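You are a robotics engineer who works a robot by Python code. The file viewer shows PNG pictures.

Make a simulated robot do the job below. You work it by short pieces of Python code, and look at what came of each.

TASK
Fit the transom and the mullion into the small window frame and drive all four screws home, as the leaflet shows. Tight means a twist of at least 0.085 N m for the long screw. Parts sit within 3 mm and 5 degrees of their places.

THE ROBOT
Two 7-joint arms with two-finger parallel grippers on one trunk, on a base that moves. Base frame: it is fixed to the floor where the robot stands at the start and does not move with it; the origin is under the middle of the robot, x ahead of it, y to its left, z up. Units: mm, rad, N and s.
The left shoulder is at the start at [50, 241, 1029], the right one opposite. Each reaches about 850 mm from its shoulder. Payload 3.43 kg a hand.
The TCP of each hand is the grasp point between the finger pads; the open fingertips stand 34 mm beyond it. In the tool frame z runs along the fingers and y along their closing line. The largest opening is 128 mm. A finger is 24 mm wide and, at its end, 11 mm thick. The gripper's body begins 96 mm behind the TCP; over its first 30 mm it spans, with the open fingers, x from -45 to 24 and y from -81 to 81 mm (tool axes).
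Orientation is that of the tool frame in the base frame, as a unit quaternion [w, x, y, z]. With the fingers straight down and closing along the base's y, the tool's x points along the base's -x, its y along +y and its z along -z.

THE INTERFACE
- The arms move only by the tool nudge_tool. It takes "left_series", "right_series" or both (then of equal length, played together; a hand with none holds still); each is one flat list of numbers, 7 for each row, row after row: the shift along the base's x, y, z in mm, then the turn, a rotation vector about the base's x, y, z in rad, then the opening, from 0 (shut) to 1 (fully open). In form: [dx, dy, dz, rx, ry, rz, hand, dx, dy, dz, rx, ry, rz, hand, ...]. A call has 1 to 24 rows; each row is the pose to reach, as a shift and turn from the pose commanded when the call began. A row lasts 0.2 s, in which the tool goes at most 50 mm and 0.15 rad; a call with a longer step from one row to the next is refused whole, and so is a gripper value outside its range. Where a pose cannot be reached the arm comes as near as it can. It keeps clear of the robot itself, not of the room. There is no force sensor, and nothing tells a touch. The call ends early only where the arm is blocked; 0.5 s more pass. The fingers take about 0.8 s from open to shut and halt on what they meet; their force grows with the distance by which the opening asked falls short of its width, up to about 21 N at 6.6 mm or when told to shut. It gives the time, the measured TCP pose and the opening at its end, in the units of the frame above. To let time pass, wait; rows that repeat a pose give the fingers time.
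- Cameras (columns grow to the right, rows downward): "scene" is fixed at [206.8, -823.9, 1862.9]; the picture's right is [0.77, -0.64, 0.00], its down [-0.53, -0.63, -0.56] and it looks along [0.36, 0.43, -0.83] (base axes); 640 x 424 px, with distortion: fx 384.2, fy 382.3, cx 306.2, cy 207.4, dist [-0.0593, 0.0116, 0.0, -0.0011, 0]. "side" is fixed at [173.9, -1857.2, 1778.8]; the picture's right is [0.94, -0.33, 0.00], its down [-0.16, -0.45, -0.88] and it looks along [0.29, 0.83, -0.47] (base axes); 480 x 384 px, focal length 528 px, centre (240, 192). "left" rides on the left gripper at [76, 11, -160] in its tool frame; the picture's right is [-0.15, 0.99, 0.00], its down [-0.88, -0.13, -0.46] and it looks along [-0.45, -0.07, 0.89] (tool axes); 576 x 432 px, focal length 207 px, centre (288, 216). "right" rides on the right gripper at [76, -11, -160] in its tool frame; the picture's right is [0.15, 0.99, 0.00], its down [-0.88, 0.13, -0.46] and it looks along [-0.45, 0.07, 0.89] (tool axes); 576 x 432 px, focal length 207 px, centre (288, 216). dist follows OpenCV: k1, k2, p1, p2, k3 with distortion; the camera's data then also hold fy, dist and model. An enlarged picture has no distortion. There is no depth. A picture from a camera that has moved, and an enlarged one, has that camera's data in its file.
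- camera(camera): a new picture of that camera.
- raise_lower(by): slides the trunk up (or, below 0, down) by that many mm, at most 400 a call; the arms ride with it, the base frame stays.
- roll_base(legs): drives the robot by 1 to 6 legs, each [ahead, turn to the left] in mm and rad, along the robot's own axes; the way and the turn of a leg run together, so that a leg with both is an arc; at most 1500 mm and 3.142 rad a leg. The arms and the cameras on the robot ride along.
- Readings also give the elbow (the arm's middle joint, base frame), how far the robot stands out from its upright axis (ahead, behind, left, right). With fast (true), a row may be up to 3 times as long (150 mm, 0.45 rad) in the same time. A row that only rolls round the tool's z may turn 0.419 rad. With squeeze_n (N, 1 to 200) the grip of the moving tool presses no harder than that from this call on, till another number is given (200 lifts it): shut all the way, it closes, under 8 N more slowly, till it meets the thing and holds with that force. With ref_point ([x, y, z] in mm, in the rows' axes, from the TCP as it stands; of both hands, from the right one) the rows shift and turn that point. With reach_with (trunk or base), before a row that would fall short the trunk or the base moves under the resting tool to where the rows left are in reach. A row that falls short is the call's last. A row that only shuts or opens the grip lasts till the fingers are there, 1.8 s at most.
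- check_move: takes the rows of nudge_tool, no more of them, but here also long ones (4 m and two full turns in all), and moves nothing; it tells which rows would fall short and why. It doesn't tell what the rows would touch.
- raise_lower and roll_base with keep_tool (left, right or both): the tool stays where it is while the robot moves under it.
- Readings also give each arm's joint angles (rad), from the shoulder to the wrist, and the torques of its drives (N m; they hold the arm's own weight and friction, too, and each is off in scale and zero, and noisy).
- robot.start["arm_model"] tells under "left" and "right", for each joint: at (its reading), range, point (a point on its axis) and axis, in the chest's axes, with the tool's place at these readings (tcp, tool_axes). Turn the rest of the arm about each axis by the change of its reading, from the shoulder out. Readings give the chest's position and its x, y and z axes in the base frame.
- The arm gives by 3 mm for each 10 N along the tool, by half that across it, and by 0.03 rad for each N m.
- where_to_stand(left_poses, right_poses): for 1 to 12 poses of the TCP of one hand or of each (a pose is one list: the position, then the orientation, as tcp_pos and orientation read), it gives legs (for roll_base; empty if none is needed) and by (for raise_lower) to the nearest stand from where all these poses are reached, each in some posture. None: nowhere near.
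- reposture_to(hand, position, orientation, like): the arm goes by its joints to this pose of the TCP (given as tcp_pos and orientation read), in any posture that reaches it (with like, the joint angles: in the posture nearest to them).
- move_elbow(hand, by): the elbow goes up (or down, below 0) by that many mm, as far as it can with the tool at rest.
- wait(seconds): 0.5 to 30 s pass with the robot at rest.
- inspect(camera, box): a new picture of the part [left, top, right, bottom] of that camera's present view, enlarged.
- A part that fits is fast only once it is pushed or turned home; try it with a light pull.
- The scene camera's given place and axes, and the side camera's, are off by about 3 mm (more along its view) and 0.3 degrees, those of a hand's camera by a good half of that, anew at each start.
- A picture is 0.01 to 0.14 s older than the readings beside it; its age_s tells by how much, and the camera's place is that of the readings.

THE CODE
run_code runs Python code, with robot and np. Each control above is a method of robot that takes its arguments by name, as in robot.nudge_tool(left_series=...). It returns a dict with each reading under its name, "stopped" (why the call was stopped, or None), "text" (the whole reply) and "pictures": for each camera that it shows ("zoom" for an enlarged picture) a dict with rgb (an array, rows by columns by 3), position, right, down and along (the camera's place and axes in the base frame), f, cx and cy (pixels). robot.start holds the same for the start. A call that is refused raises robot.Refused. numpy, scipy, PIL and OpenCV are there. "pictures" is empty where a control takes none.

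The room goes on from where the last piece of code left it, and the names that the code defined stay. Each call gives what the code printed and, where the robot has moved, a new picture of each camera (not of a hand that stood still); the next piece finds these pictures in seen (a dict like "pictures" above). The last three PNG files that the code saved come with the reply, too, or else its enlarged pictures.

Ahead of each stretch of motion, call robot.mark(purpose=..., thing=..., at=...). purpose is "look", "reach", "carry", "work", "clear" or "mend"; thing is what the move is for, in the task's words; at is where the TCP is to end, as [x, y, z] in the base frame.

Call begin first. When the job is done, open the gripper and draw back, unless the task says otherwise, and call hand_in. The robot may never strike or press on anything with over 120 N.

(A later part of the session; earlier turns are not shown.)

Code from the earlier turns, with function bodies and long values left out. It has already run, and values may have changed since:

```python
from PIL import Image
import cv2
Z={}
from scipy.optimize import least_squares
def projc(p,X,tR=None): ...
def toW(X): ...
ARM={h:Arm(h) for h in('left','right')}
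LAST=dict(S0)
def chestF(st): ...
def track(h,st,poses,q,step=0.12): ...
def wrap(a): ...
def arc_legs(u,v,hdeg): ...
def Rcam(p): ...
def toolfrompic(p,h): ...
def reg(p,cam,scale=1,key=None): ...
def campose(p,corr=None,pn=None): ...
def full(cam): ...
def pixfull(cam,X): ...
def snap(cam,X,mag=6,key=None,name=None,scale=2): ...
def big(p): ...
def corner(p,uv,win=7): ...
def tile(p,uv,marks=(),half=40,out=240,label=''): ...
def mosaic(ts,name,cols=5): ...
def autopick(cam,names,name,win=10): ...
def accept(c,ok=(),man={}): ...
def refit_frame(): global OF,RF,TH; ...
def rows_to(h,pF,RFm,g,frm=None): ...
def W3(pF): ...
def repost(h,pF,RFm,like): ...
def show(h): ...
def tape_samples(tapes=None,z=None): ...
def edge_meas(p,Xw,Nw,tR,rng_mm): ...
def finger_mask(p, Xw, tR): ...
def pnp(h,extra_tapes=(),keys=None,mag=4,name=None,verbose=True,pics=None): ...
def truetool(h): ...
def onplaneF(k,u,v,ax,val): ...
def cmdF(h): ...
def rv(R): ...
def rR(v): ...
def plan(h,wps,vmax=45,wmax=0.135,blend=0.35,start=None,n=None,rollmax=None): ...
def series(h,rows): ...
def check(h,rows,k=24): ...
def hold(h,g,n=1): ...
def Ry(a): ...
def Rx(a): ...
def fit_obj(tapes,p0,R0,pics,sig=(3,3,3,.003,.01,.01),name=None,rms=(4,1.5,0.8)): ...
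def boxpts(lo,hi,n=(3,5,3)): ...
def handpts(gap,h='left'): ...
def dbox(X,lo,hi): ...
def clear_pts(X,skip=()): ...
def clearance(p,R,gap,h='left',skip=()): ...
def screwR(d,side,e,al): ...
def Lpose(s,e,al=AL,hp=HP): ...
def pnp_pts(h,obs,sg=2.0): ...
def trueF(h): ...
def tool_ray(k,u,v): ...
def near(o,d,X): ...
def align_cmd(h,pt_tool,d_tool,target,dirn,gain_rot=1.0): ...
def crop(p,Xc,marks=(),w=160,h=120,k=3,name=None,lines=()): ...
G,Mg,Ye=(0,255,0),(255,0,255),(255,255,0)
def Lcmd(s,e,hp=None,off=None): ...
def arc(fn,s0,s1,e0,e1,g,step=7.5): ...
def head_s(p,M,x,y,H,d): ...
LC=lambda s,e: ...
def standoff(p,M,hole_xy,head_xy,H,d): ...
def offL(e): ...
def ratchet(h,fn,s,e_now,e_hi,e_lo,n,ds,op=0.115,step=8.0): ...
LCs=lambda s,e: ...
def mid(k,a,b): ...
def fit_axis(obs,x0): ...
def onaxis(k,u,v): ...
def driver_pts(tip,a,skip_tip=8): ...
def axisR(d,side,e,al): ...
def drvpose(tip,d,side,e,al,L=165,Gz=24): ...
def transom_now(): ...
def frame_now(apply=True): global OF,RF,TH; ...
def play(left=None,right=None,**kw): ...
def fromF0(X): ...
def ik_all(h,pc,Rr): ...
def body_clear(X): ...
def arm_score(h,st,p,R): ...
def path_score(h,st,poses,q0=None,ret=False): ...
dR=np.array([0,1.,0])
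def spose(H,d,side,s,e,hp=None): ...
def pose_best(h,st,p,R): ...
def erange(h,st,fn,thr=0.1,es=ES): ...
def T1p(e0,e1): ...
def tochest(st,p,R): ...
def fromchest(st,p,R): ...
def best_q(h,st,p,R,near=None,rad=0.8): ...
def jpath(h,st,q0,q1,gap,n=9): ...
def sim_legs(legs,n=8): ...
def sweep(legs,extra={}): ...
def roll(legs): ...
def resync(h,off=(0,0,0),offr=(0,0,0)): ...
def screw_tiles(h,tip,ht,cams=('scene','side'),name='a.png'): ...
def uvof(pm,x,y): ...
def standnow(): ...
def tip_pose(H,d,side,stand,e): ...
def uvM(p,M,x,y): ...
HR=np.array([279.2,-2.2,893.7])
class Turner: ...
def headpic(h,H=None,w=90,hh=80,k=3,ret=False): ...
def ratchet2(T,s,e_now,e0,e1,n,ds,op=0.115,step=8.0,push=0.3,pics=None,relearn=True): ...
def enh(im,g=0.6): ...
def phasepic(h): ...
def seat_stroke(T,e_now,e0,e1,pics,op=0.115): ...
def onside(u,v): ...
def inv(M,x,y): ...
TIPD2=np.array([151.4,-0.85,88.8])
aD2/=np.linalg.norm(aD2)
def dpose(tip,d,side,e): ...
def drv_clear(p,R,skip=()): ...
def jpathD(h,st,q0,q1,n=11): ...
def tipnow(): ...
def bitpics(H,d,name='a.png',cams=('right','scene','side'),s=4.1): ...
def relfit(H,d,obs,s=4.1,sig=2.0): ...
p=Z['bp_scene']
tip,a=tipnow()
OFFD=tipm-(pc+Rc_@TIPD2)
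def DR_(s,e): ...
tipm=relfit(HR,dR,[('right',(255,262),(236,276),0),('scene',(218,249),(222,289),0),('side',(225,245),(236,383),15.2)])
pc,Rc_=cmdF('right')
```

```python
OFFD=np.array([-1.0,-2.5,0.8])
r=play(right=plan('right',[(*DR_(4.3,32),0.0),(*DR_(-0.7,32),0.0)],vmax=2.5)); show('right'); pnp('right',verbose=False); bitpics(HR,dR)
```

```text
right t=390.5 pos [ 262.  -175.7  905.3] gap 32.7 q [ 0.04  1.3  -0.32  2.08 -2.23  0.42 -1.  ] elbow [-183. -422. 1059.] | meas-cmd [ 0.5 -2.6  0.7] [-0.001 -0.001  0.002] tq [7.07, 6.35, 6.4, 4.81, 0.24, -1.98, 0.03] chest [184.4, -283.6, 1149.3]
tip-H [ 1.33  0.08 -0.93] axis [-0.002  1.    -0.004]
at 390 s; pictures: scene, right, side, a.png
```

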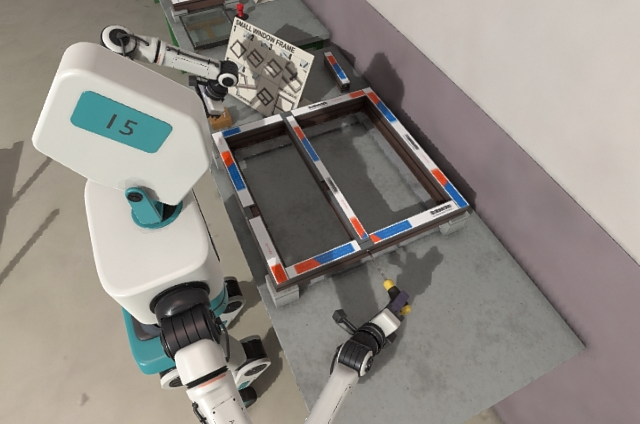

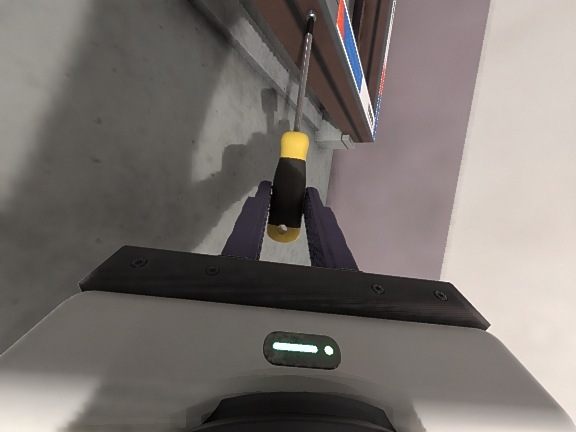

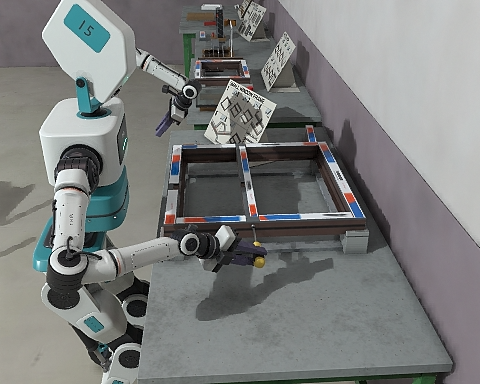

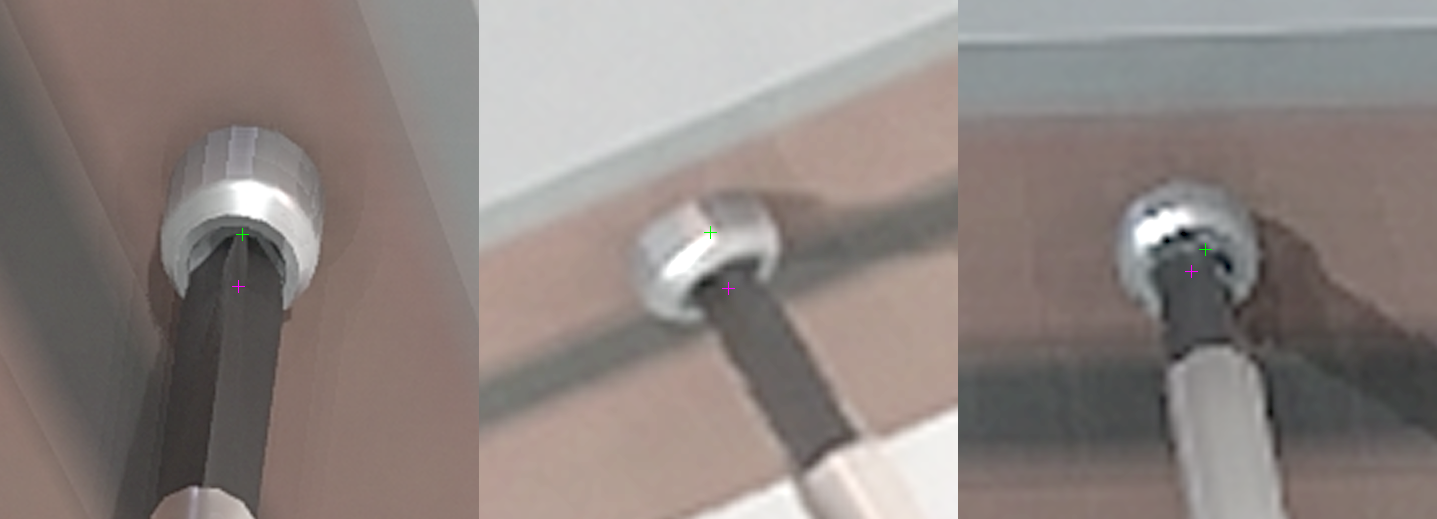

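```python
def jacF(h,X):
    st=standnow(); c,Rc=chestF(st); q=np.array(LAST[h+'_joint angles']); t,R=ARM[h].fk(q)[:2]; xl=R.T@(Rc.T@(X-c)-t); J=[]
    for i in range(7):
        dq=q.copy(); dq[i]+=1e-4; t2,R2=ARM[h].fk(dq)[:2]; J.append(np.concatenate([Rc@((t2+R2@xl)-(t+R@xl))/1e-4/1000,Rc@rv(R2@R.T)/1e-4]))
    return np.array(J)
J=jacF('right',HR); print((J[:,:3]@dR).round(3),(J[:,3:]@dR).round(2))
dt=np.array([7.07, 6.35, 6.4, 4.81, 0.24, -1.98, 0.03])-np.array([6.78, 8.05, 7.22, 2.6, -0.06, -1.21, 0.03])
print(dt, np.linalg.lstsq(J[:,:3],dt,rcond=None)[0])
rows2=arc(DR_,-1.8,-1.8,32,92,0.0,6); check('right',rows2)
```

```text
[ 0.005 -0.273 -0.125  0.471  0.084 -0.127  0.002] [-1.   -0.02 -0.96 -0.25  0.56  0.78  0.39]
[ 0.29 -1.7  -0.82  2.21  0.3  -0.77  0.  ] [ 2.336  6.953 -0.966]
check right every row is in reach
at 390 s; pictures: scene, side
```

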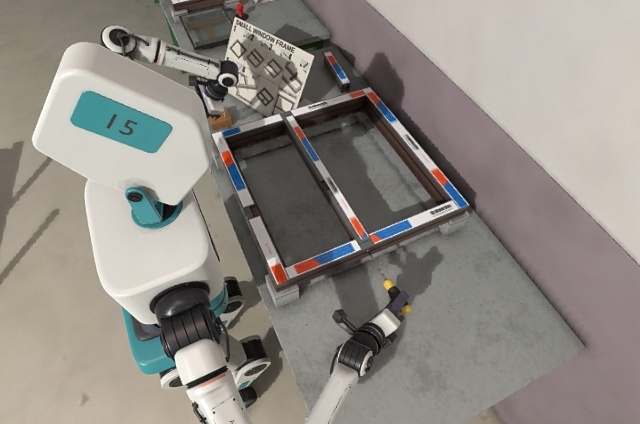

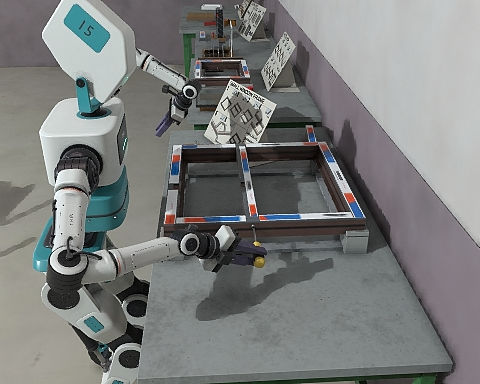

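```python
def fins(name=None):
    tip,a=tipnow(); p=snap('right',toW(tip-a*6),6); im=enh(crop(p,tip-a*6,w=120,h=190,k=1.5)[0])
    if name: Image.fromarray(im).save(name)
    return im
F0=fins()
r=play(right=[(*DR_(-2.0,32),0.0),(*DR_(-3.0,32),0.0)]+arc(DR_,-3,-3,32,62,0.0,5)); show('right'); pnp('right',verbose=False); bitpics(HR,dR)
F1=fins(); mosaic([F0,F1],'b.png',2)
```

```text
right t=392.6 pos [ 271.  -174.3  912.1] gap 32.7 q [ 0.63  1.09 -0.52  1.84 -1.77  1.21 -1.17] elbow [ -98. -394. 1038.] | meas-cmd [ 1.2 -3.4 -0.3] [-0.007 -0.005  0.002] tq [10.59, 2.61, 6.46, 4.67, 1.59, -2.08, 0.3] chest [184.5, -283.6, 1149.2]
tip-H [ 1.05  1.25 -2.84] axis [-0.003  1.    -0.008]
at 393 s; pictures: scene, right, side, a.png, b.png
```

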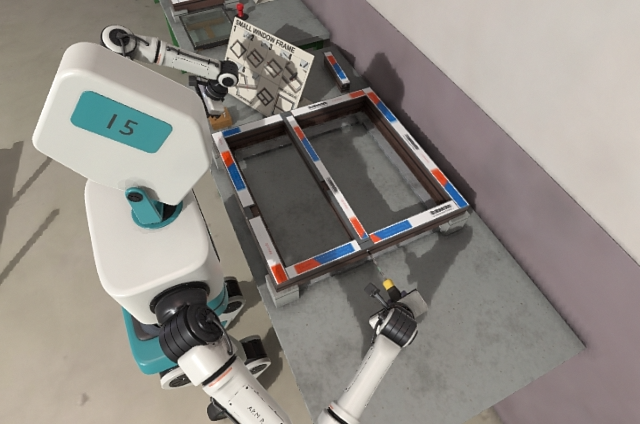

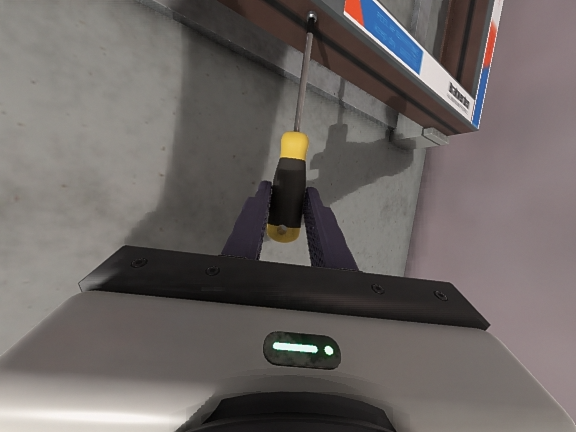

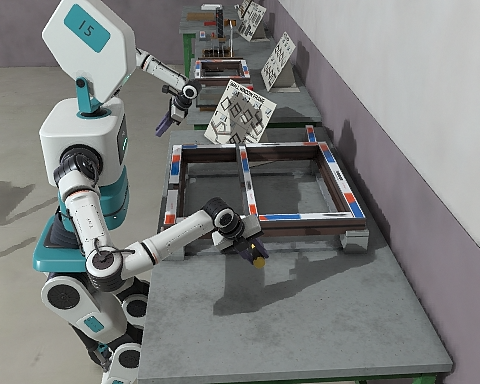

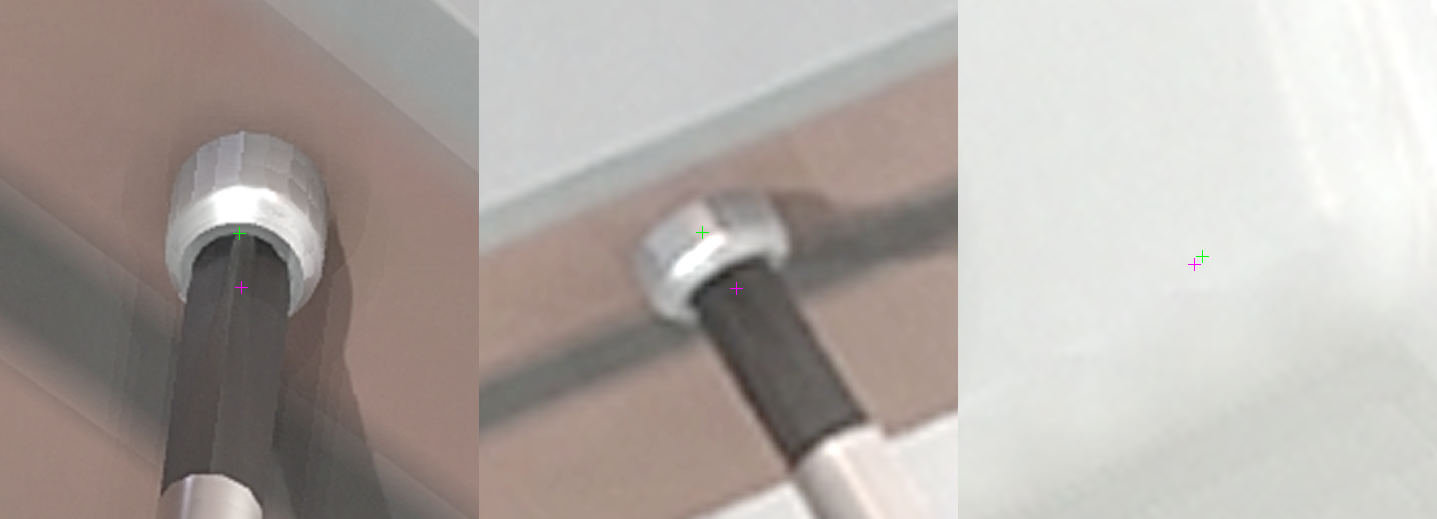

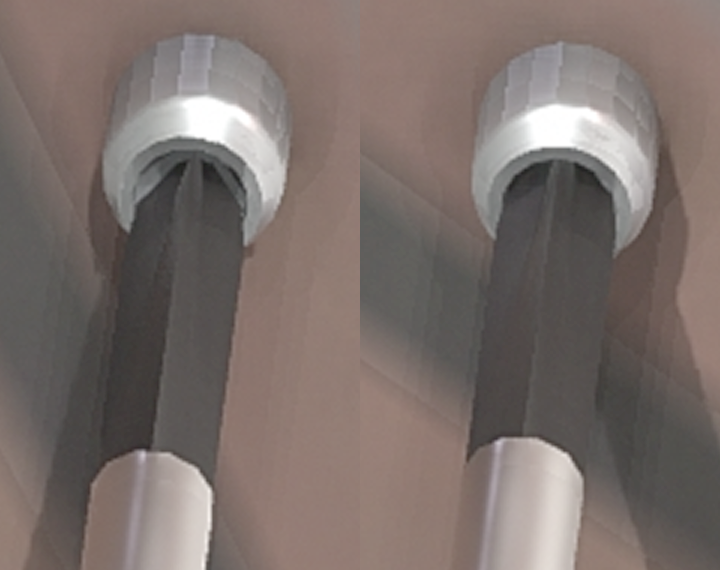

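```python
def handlepic():
    t,R=trueF('right'); X=t+R@(np.array([0,0,24.])-aD2*28); p=snap('right',toW(X),6); return enh(cv2.resize(np.asarray(p['rgb']).astype(np.uint8),(480,360)))
H1=handlepic()
r=play(right=arc(DR_,-3,-3,62,92,0.0,5)); show('right'); pnp('right',verbose=False); bitpics(HR,dR)
F2=fins(); mosaic([F0,F1,F2],'b.png',3); H2=handlepic(); mosaic([H1,H2],'c.png',2)
```

```text
right t=394.7 pos [ 282.1 -174.3  914.5] gap 32.7 q [ 1.06  0.78 -0.72  1.27 -1.68  1.79 -1.18] elbow [   8. -326. 1050.] | meas-cmd [ 1.2 -3.5 -0.5] [-0.009 -0.002  0.009] tq [15.07, -1.07, 6.13, 3.26, 1.74, -1.45, 0.23] chest [184.5, -283.4, 1149.2]
tip-H [ 0.53  0.52 -2.1 ] axis [-0.011  1.    -0.011]
at 395 s; pictures: scene, right, side, a.png, b.png, c.png
```

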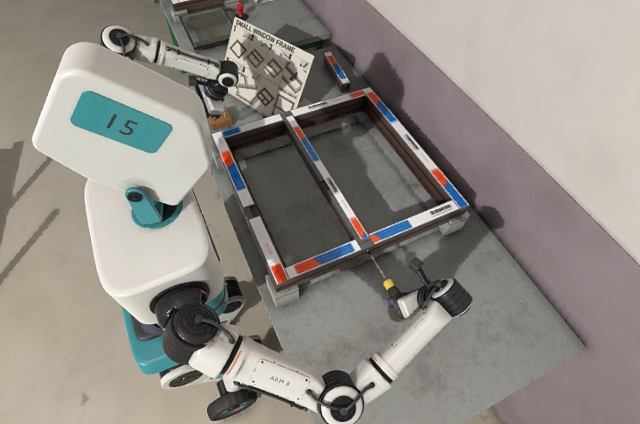

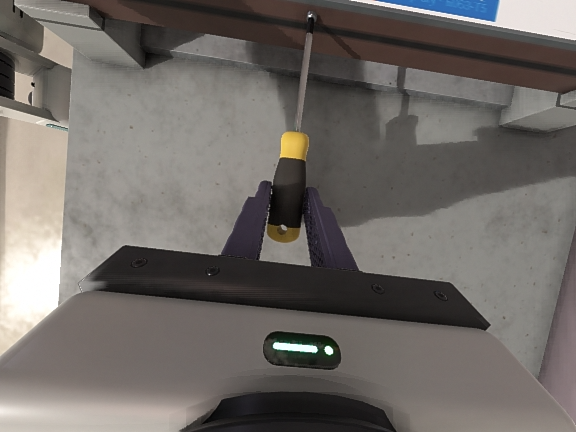

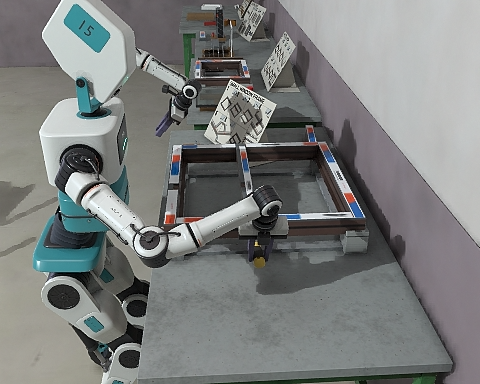

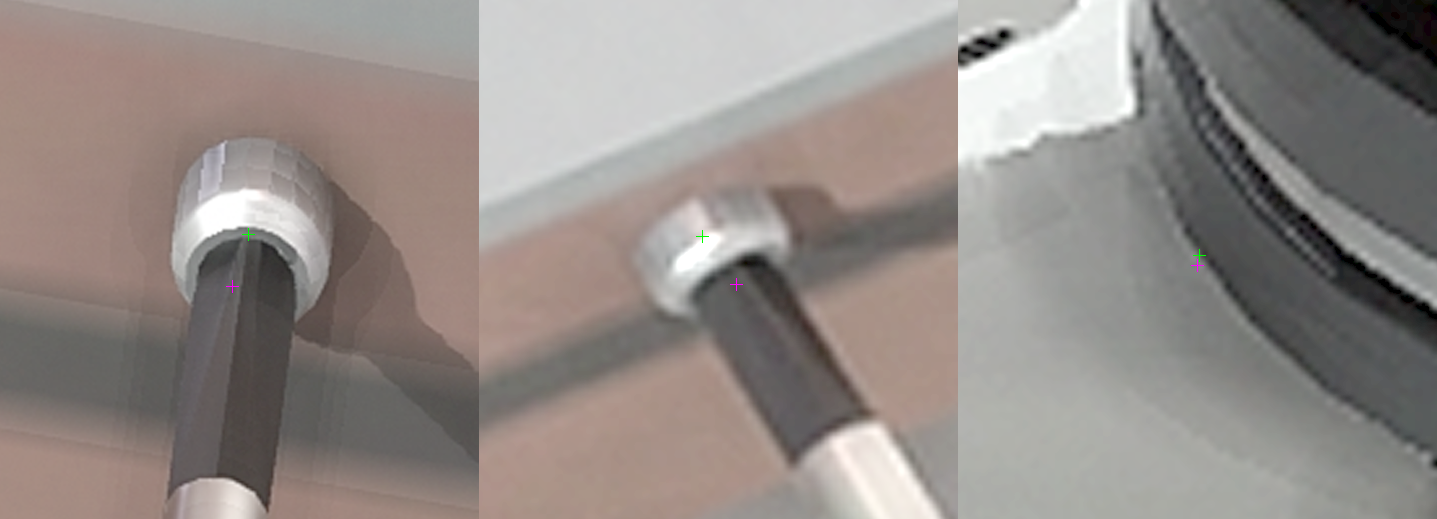

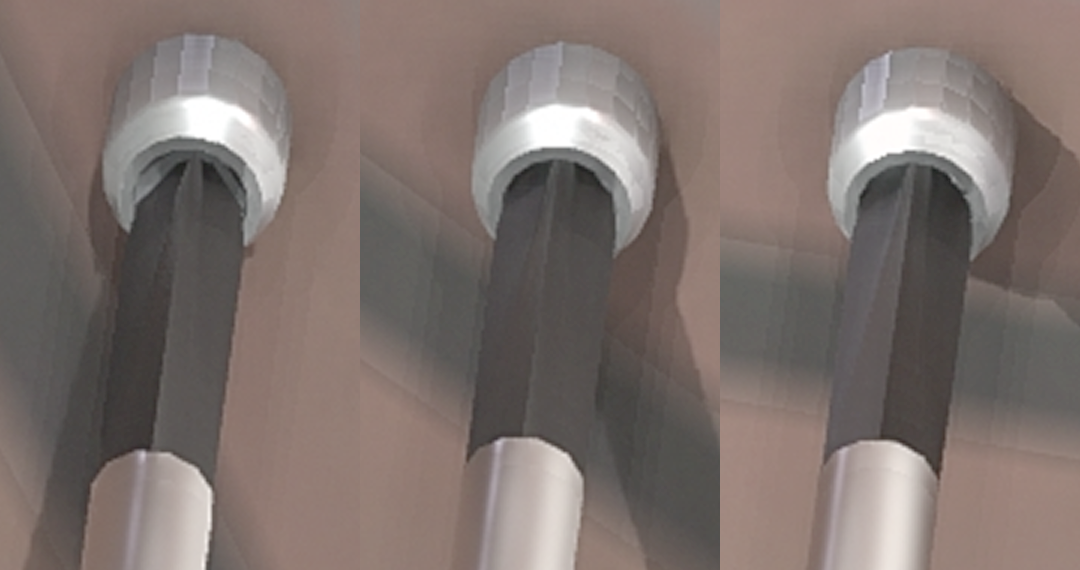

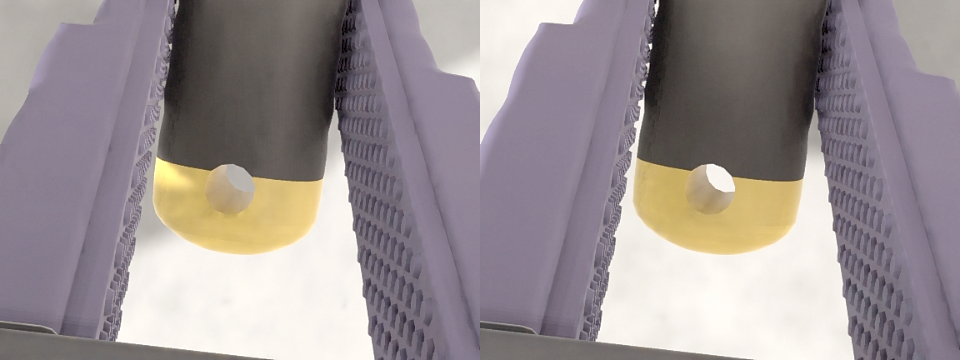

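```python
r=play(right=plan('right',[(*DR_(8.5,92),0.0)],vmax=6)); show('right'); pnp('right',verbose=False); bitpics(HR,dR)
```

```text
right t=395.8 pos [ 283.1 -183.7  915.2] gap 32.7 q [ 1.06  0.79 -0.71  1.26 -1.67  1.78 -1.2 ] elbow [   3. -332. 1050.] | meas-cmd [ 2.2 -1.4  0.2] [ 0.001 -0.004  0.002] tq [14.52, 2.65, 5.89, 2.82, 0.48, -0.16, 0.01] chest [184.8, -282.8, 1149.2]
tip-H [ 2.58 -7.41 -0.71] axis [-0.  1. -0.]
at 396 s; pictures: scene, right, side, a.png
```

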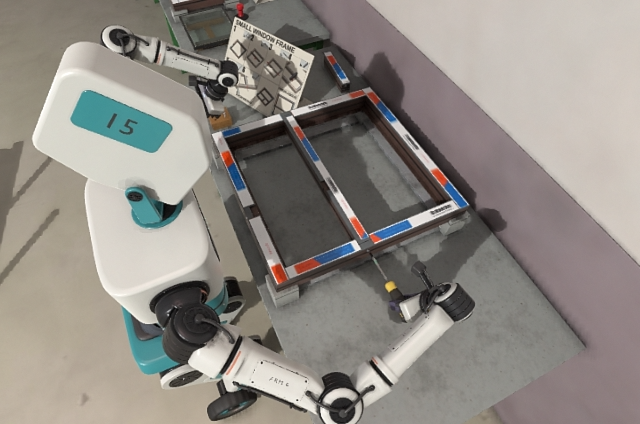

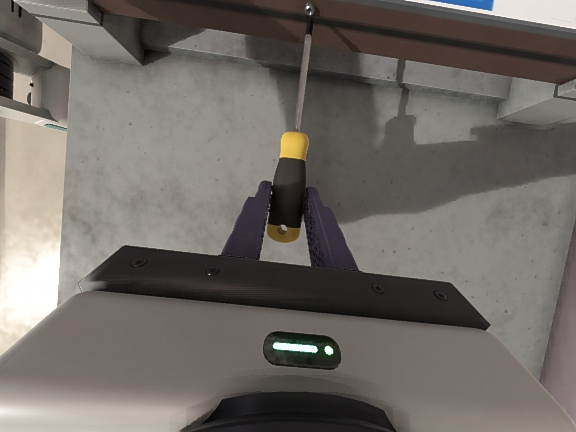

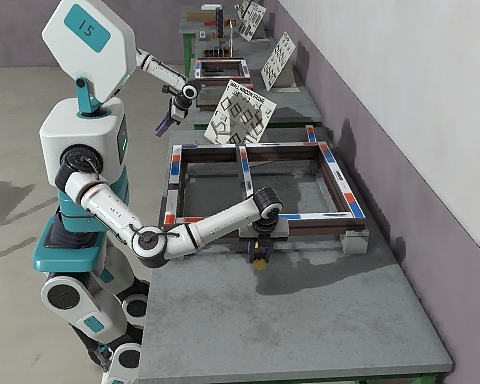

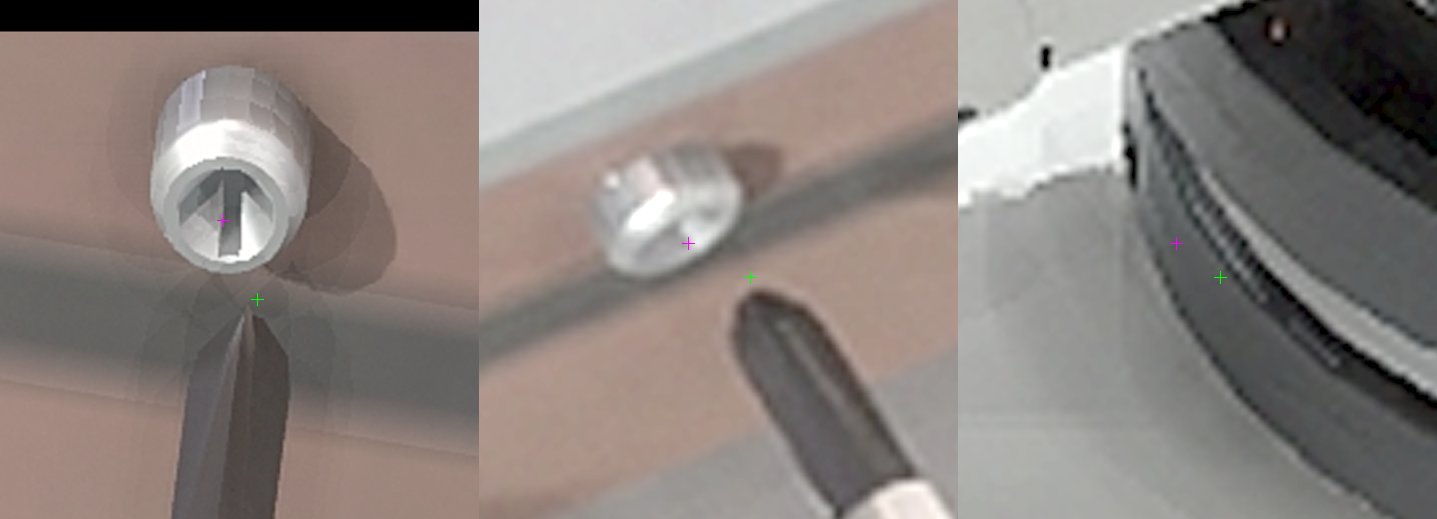

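```python
J=jacF('right',HR-dR*2)
dt=np.array([15.07,-1.07,6.13,3.26,1.74,-1.45,0.23])-np.array([14.52,2.65,5.89,2.82,0.48,-0.16,0.01])
A=np.c_[J[:,:3],J[:,3:]@dR]; print(A.round(3))
# noise of the readings at rest
T=[]
for i in range(12):
    r=robot.camera(camera='side'); 
    if 'right_joint torques' in r: T.append(r['right_joint torques'])
print(list(r.keys())); print(np.array(T))
sg=np.array([.6,.6,.4,.4,.12,.12,.04]); x=np.linalg.lstsq(A/sg[:,None],dt/sg,rcond=None)[0]; cov=np.linalg.inv((A/sg[:,None]).T@(A/sg[:,None]))
print(x.round(2),np.sqrt(np.diag(cov)).round(2),(A@x-dt).round(2))
```

```text
[[ 0.255  0.005  0.488 -1.   ]
 [ 0.109 -0.548 -0.055 -0.01 ]
 [ 0.22  -0.007  0.415 -0.697]
 [-0.19   0.208  0.103 -0.535]
 [-0.14   0.218  0.254  0.239]
 [-0.308 -0.086 -0.087  0.859]
 [ 0.157  0.002 -0.004  0.393]]
['stopped', 'text', 'taken', 'pictures']
[]
[ 1.75  6.96 -0.08 -0.15] [0.21 0.74 0.64 0.08] [ 0.04  0.1   0.17  0.75 -0.04  0.03  0.01]
at 396 s; pictures: none, as the robot has not moved
```

```python
st=standnow()
for e in (-5,5,15,25):
    p,R=DR_(3,e); Q,m,E=arm_score('right',st,p,R); print('e',e,clearance(p,R,33,'right'))
    for b in range(4):
        for i in range(0,72,2):
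            if m[b,i]>0.0 and Q[b,i,5]>0 and Q[b,i,4]<0 and Q[b,i,1]<1.6 and Q[b,i,0]<1: print('  ',Q[b,i].round(2),m[b,i].round(2),E[i].round(0))
rowsb=arc(DR_,8.5,8.5,92,-3,0.0,7)
tr=track('right',st,[(r[0],r[1]) for r in rowsb],np.array(LAST['right_joint angles']))
for r,(q,e) in zip(rowsb,tr): print(q.round(2),round(e,4))
check('right',rowsb)
```

```text
e -5 ((82.8, 'table'), (30.0, 'table'))
   [-0.29  0.6   0.04  1.85 -0.57  0.28  2.7 ] 0.25 [-256. -302.  898.]
e 5 ((84.3, 'table'), (53.6, 'table'))
   [-0.3   0.78 -0.    1.97 -1.37  0.13 -2.57] 0.14 [-249. -344.  932.]
   [-0.29  0.63  0.09  1.97 -1.55  0.27 -2.49] 0.24 [-255. -312.  906.]
   [-0.27  0.49  0.18  1.97 -1.63  0.42 -2.5 ] 0.34 [-257. -277.  882.]
   [-0.24  0.35  0.27  1.97 -1.7   0.57 -2.53] 0.45 [-253. -239.  864.]
   [-0.19  0.22  0.35  1.97 -1.76  0.71 -2.57] 0.43 [-244. -200.  850.]
   [-0.14  0.09  0.44  1.97 -1.82  0.86 -2.61] 0.39 [-229. -162.  841.]
   [-0.07 -0.04  0.54  1.97 -1.89  1.   -2.67] 0.34 [-210. -124.  839.]
   [ 0.01 -0.16  0.65  1.97 -1.95  1.14 -2.72] 0.17 [-187.  -89.  841.]
e 15 ((82.7, 'table'), (73.0, 'table'))
   [-0.27  0.98 -0.06  2.05 -2.35  0.21 -1.35] 0.2 [-229. -383.  976.]
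   [-0.27  0.83  0.04  2.05 -2.1   0.33 -1.7 ] 0.28 [-239. -356.  943.]
   [-0.26  0.68  0.12  2.05 -2.02  0.46 -1.88] 0.38 [-244. -325.  913.]
   [-0.23  0.54  0.2   2.05 -2.    0.6  -2.01] 0.47 [-243. -290.  888.]
   [-0.19  0.4   0.28  2.05 -2.01  0.74 -2.11] 0.47 [-238. -252.  867.]
   [-0.14  0.26  0.36  2.05 -2.03  0.88 -2.2 ] 0.47 [-227. -212.  851.]
   [-0.08  0.12  0.44  2.05 -2.07  1.01 -2.29] 0.47 [-212. -173.  842.]
   [-0.01 -0.01  0.53  2.05 -2.11  1.14 -2.37] 0.39 [-193. -134.  839.]
   [ 0.07 -0.13  0.63  2.05 -2.17  1.27 -2.46] 0.26 [-170.  -97.  842.]
e 25 ((82.1, 'table'), (92.9, 'table'))
   [-0.02  1.33 -0.39  2.08 -2.75  0.25 -0.57] 0.11 [-183. -425. 1067.]
   [-0.15  1.19 -0.17  2.08 -2.4   0.33 -1.02] 0.28 [-199. -412. 1028.]
   [-0.19  1.04 -0.05  2.08 -2.23  0.45 -1.3 ] 0.36 [-211. -393.  990.]
   [-0.19  0.89  0.05  2.08 -2.15  0.57 -1.48] 0.43 [-218. -368.  955.]
   [-0.17  0.74  0.12  2.08 -2.13  0.7  -1.62] 0.43 [-221. -338.  922.]
   [-0.14  0.6   0.2   2.08 -2.13  0.83 -1.73] 0.43 [-219. -304.  895.]
   [-0.1   0.45  0.27  2.08 -2.14  0.96 -1.84] 0.43 [-212. -267.  872.]
   [-0.05  0.31  0.34  2.08 -2.18  1.09 -1.94] 0.43 [-200. -227.  856.]
   [ 0.01  0.17  0.42  2.08 -2.22  1.21 -2.04] 0.43 [-185. -187.  845.]
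   [ 0.07  0.04  0.51  2.08 -2.28  1.33 -2.14] 0.43 [-166. -148.  842.]
   [ 0.15 -0.09  0.6   2.08 -2.34  1.44 -2.24] 0.32 [-144. -110.  845.]
   [ 0.24 -0.2   0.71  2.08 -2.42  1.55 -2.35] 0.04 [-119.  -75.  856.]
[ 1.02  0.82 -0.69  1.34 -1.67  1.73 -1.19] 0.0
[ 0.93  0.9  -0.65  1.49 -1.68  1.62 -1.18] 0.0001
[ 0.84  0.97 -0.61  1.62 -1.69  1.49 -1.18] 0.0001
[ 0.73  1.04 -0.57  1.73 -1.72  1.35 -1.18] 0.0001
[ 0.62  1.11 -0.52  1.83 -1.75  1.19 -1.19] 0.0
[ 0.5   1.18 -0.48  1.92 -1.79  1.01 -1.19] 0.0
[ 0.37  1.25 -0.45  1.99 -1.86  0.81 -1.18] 0.0
[ 0.24  1.31 -0.42  2.04 -1.96  0.61 -1.13] 0.0
[ 0.09  1.33 -0.38  2.07 -2.15  0.43 -1.03] 0.0
[-0.07  1.3  -0.27  2.07 -2.41  0.3  -0.9 ] 0.0
[-0.21  1.19 -0.17  2.06 -2.6   0.22 -0.87] 0.0
[-0.27  1.07 -0.11  2.03 -2.72  0.12 -0.93] 0.0
[-0.3   0.95 -0.09  1.98 -2.81 -0.   -0.99] 0.0
[-0.3   0.86 -0.1   1.91 -2.83 -0.15 -1.1 ] 0.0
[-0.29  0.82 -0.11  1.87 -2.83 -0.22 -1.16] 0.0001
check right every row is in reach
at 396 s; pictures: scene, side
```

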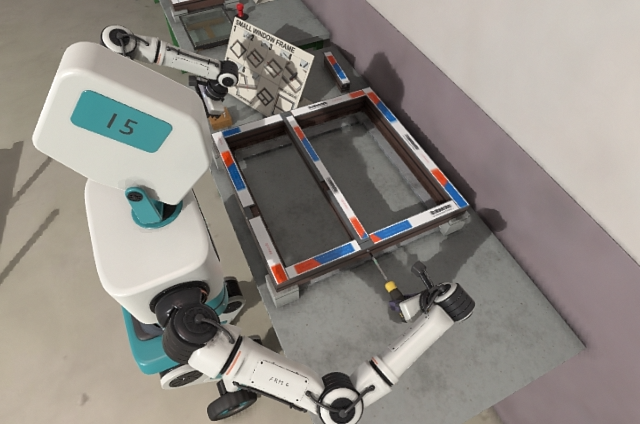

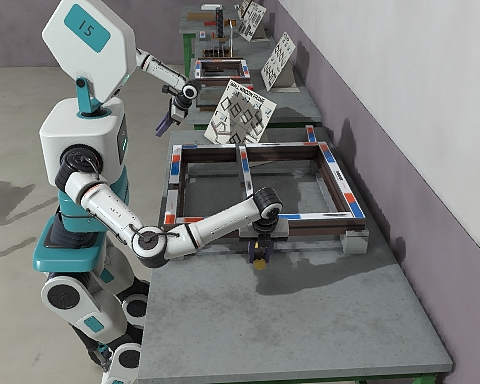

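```python
OT={0:np.array([-1.5,-2.4,0.9]),32:np.array([-1.0,-2.5,0.8]),92:np.array([0.6,-3.2,0.4])}
def offe(tab,e):
    es=sorted(tab); return np.array([np.interp(e,es,[tab[k][i] for k in es]) for i in range(3)])
def DR_(s,e): return dpose(HR-dR*s-offe(OT,e),dR,[1,0,0],e)
r=play(right=arc(DR_,10,7.5,92,0,0.0,7)); show('right'); pnp('right',verbose=False); bitpics(HR,dR)
```

```text
right t=399.2 pos [ 259.5 -181.2  892.5] gap 32.6 q [-0.29  0.89 -0.13  1.91 -2.57 -0.16 -1.35] elbow [-237. -365.  953.] | meas-cmd [ 0.9  0.3 -0.3] [-0.001 -0.001 -0.006] tq [5.5, 7.31, 5.98, 5.07, 0.16, -1.37, 0.03] chest [184.7, -282.9, 1148.5]
pnp: no edges
tip-H [ 3.23 -5.38  3.6 ] axis [0.005 1.    0.001]
at 399 s; pictures: scene, right, side, a.png
```

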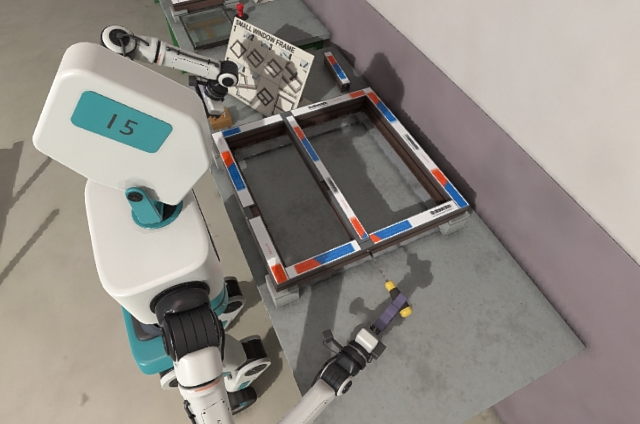

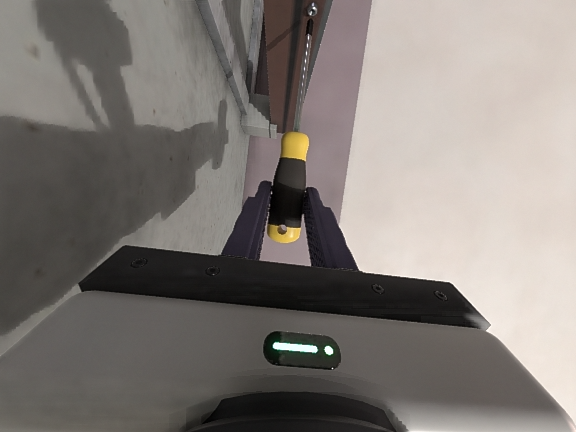

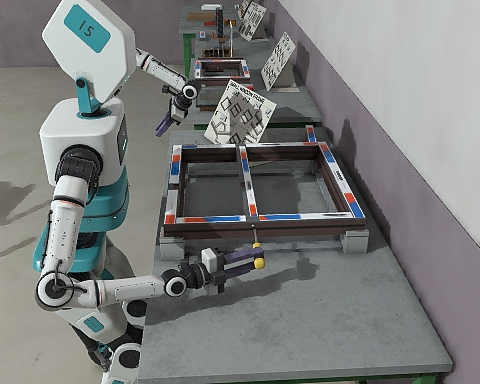

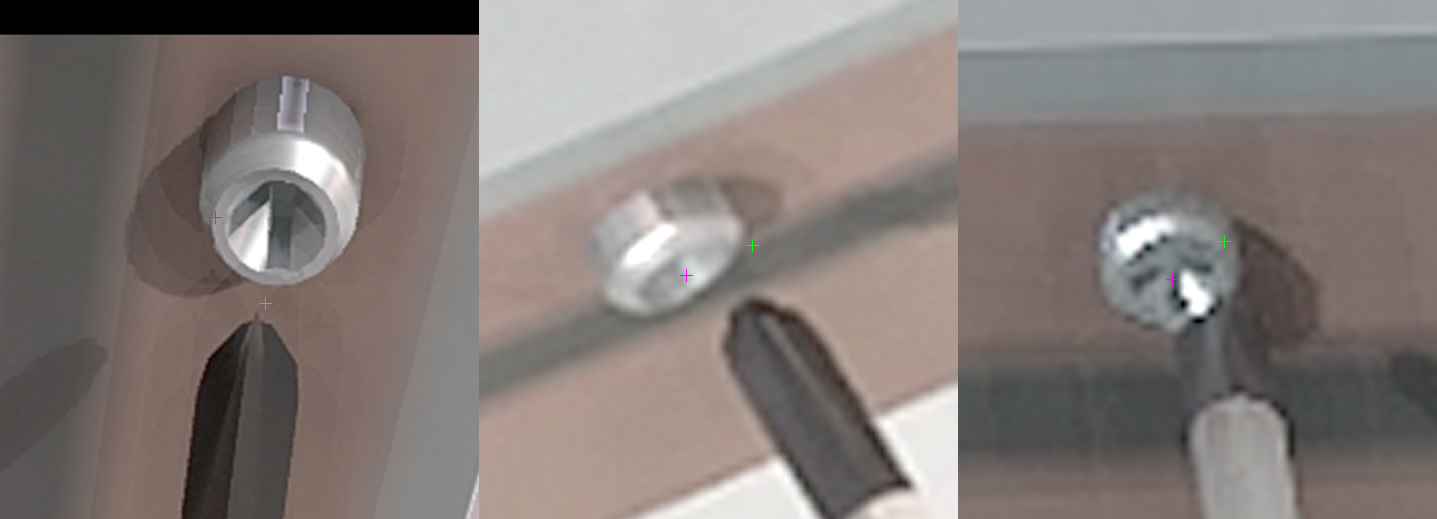

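```python
tipm=relfit(HR,dR,[('right',(277,226),(257,318),0),('scene',(197,272),(269,299),0),('side',(212,277),(281,412),15.2)],sig=5)
pc,Rc_=cmdF('right'); print(tipm-(pc+Rc_@TIPD2))
```

```text
corr [-0.24 -1.42 -3.65] sd [0.14 0.15 0.14] res [ 5.  4. -6. -8. -1. 11.] tip-H [ 2.98 -6.8  -0.05]
[ 1.483 -1.701  0.851]
at 399 s; pictures: none, as the robot has not moved
```

```python
OT[0]=np.array([1.4,-1.9,0.7])
r=play(right=plan('right',[(*DR_(5,0),0.0),(*DR_(-2.8,0),0.0)],vmax=3)); show('right'); bitpics(HR,dR)
```

```text
right t=400.8 pos [ 256.1 -174.8  893.3] gap 32.6 q [-0.29  0.89 -0.14  1.92 -2.44 -0.16 -1.49] elbow [-240. -366.  954.] | meas-cmd [ 0.4 -3.2  0.3] [ 0.001 -0.006 -0.008] tq [4.97, 5.73, 3.11, 7.53, -0.38, -1.21, -0.14] chest [184.5, -283.5, 1148.7]
tip-H [1.71 0.33 2.1 ] axis [0.006 1.    0.003]
at 401 s; pictures: scene, right, side, a.png
```

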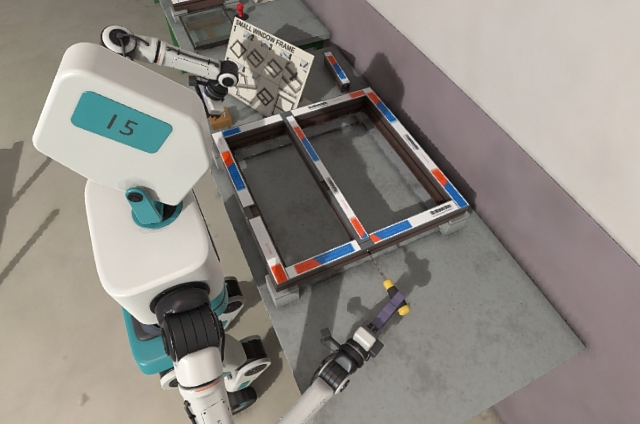

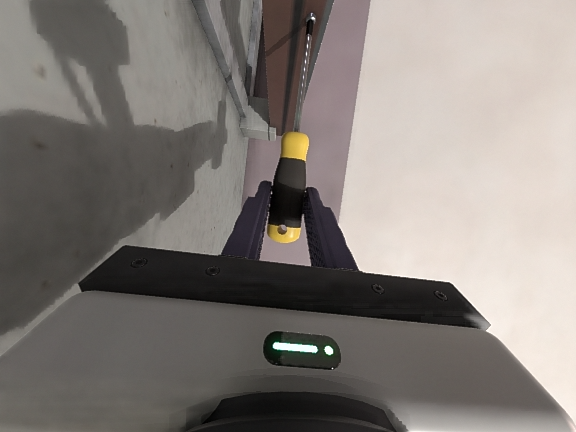

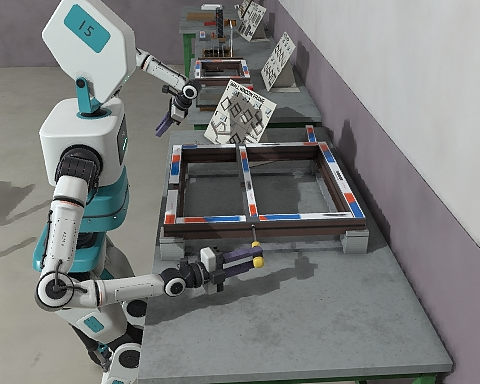

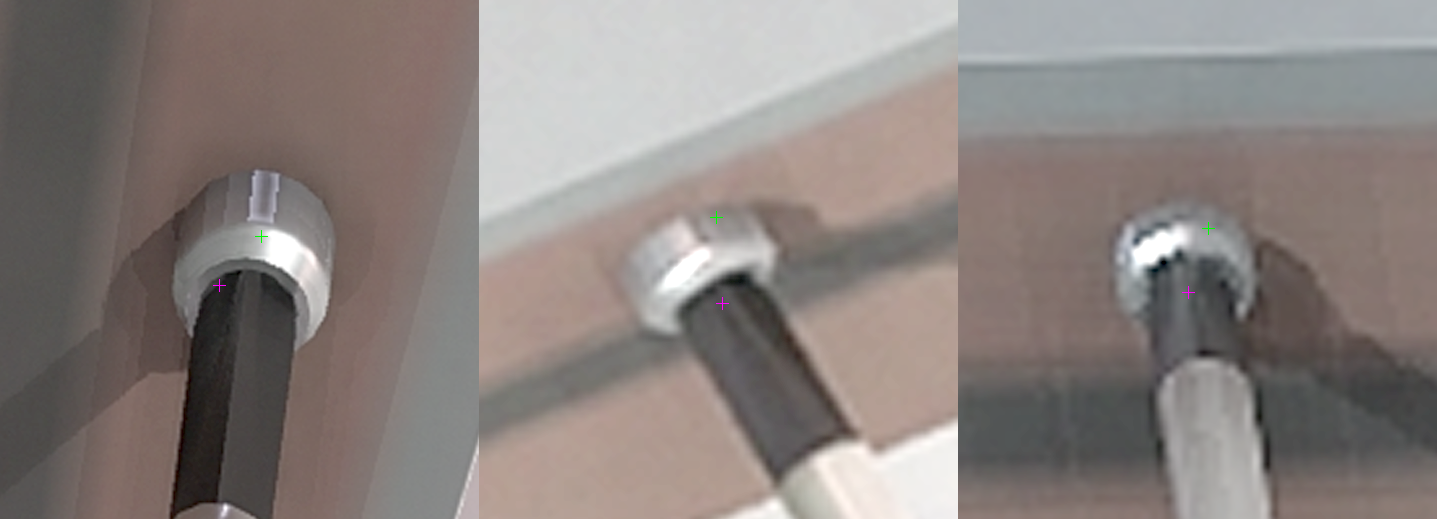

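```python
F0=fins(); H1=handlepic()
r=play(right=arc(DR_,-2.8,-3.2,0,52.5,0.0,5)); show('right'); pnp('right',verbose=False); bitpics(HR,dR)
F1=fins(); mosaic([F0,F1],'b.png',2); H2=handlepic(); mosaic([H1,H2],'c.png',2)
```

```text
right t=403.6 pos [ 267.6 -174.7  911. ] gap 32.6 q [ 0.35  1.07 -0.28  1.96 -1.91  1.09 -1.2 ] elbow [-129. -395. 1008.] | meas-cmd [ 1.4 -4.3  0.5] [-0.01  -0.007  0.002] tq [9.0, 3.63, 5.49, 5.34, 1.69, -1.92, 0.21] chest [184.8, -282.3, 1147.7]
tip-H [ 2.54  0.87 -2.17] axis [-0.001  1.    -0.013]
at 404 s; pictures: scene, right, side, a.png, b.png, c.png
```

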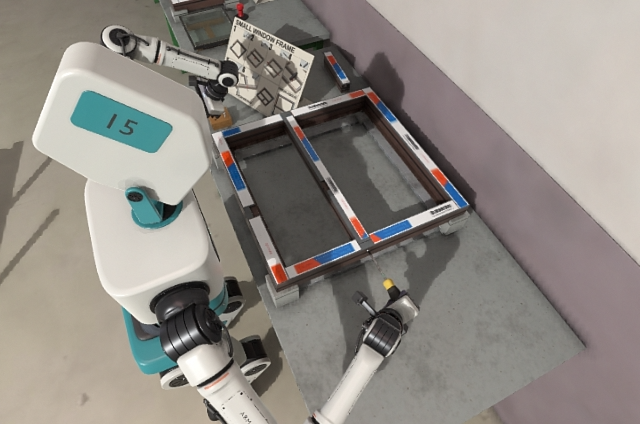

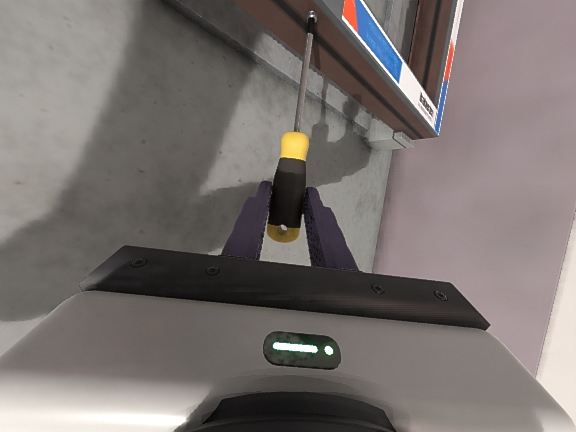

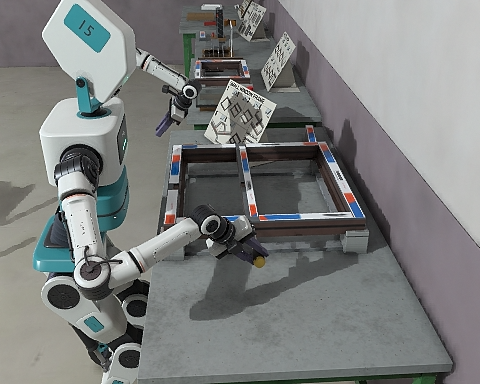

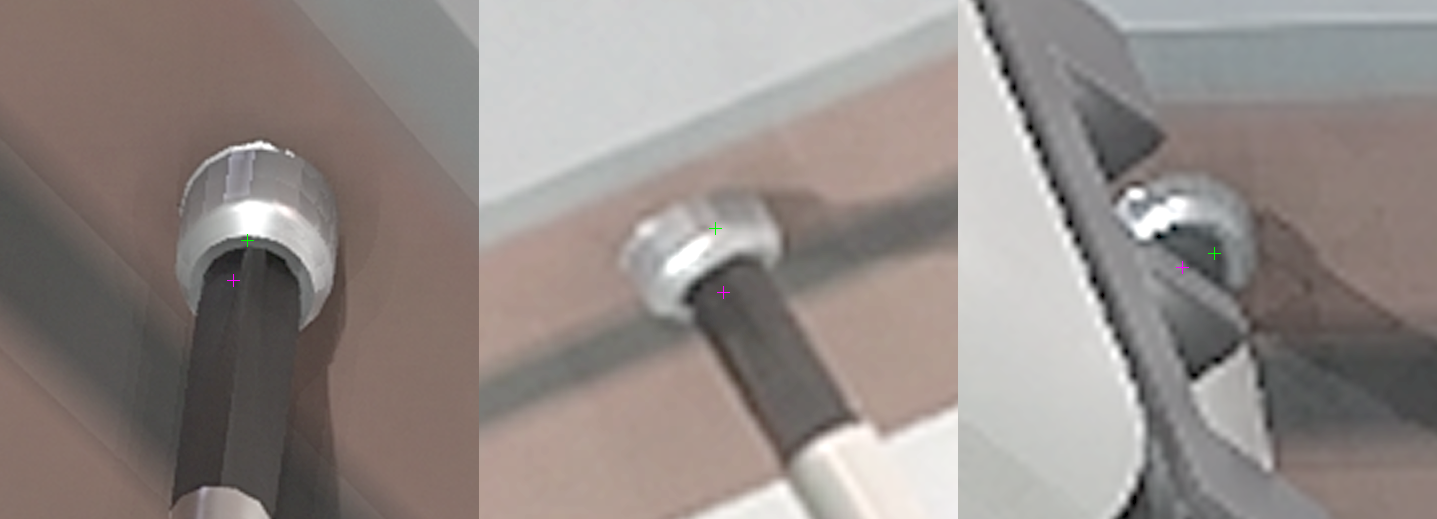

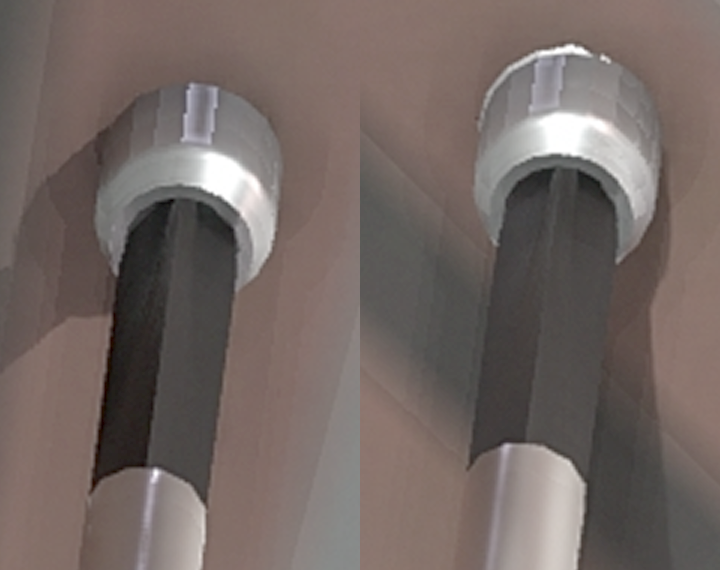

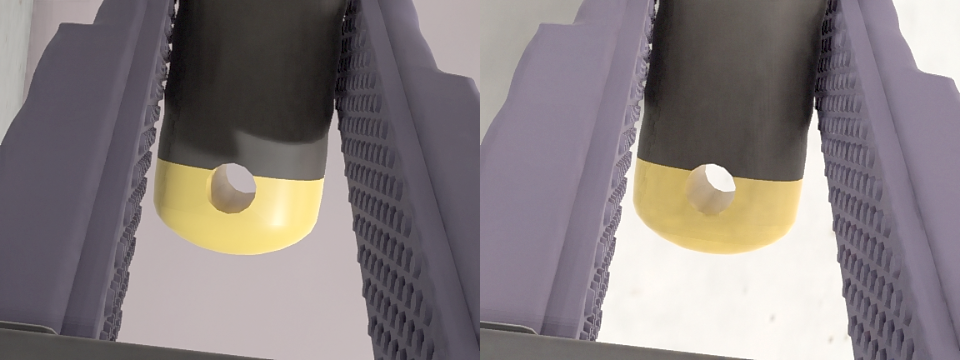

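```python
tip,a=tipnow(); p=snap('right',toW(HR-dR*2),6,'burr'); im=crop(p,HR-dR*2,w=110,h=110,k=4)[0]; Image.fromarray(im).save('a.png')
p=snap('scene',toW(HR-dR*2),6,'burr_s'); im=crop(p,HR-dR*2,w=45,h=45,k=9)[0]; im0=crop(Z['Rhead_ref_sc'],HR-dR*2,w=45,h=45,k=9)[0]; Image.fromarray(im).save('b.png')
p=robot.inspect(camera='scene',box=[215,10,325,120])['pictures']['zoom']; Image.fromarray(cv2.resize(np.asarray(p['rgb']).astype(np.uint8),None,fx=2,fy=2,interpolation=cv2.INTER_CUBIC)).save('c.png')
```

```text
at 404 s; pictures: a.png, b.png, c.png
```

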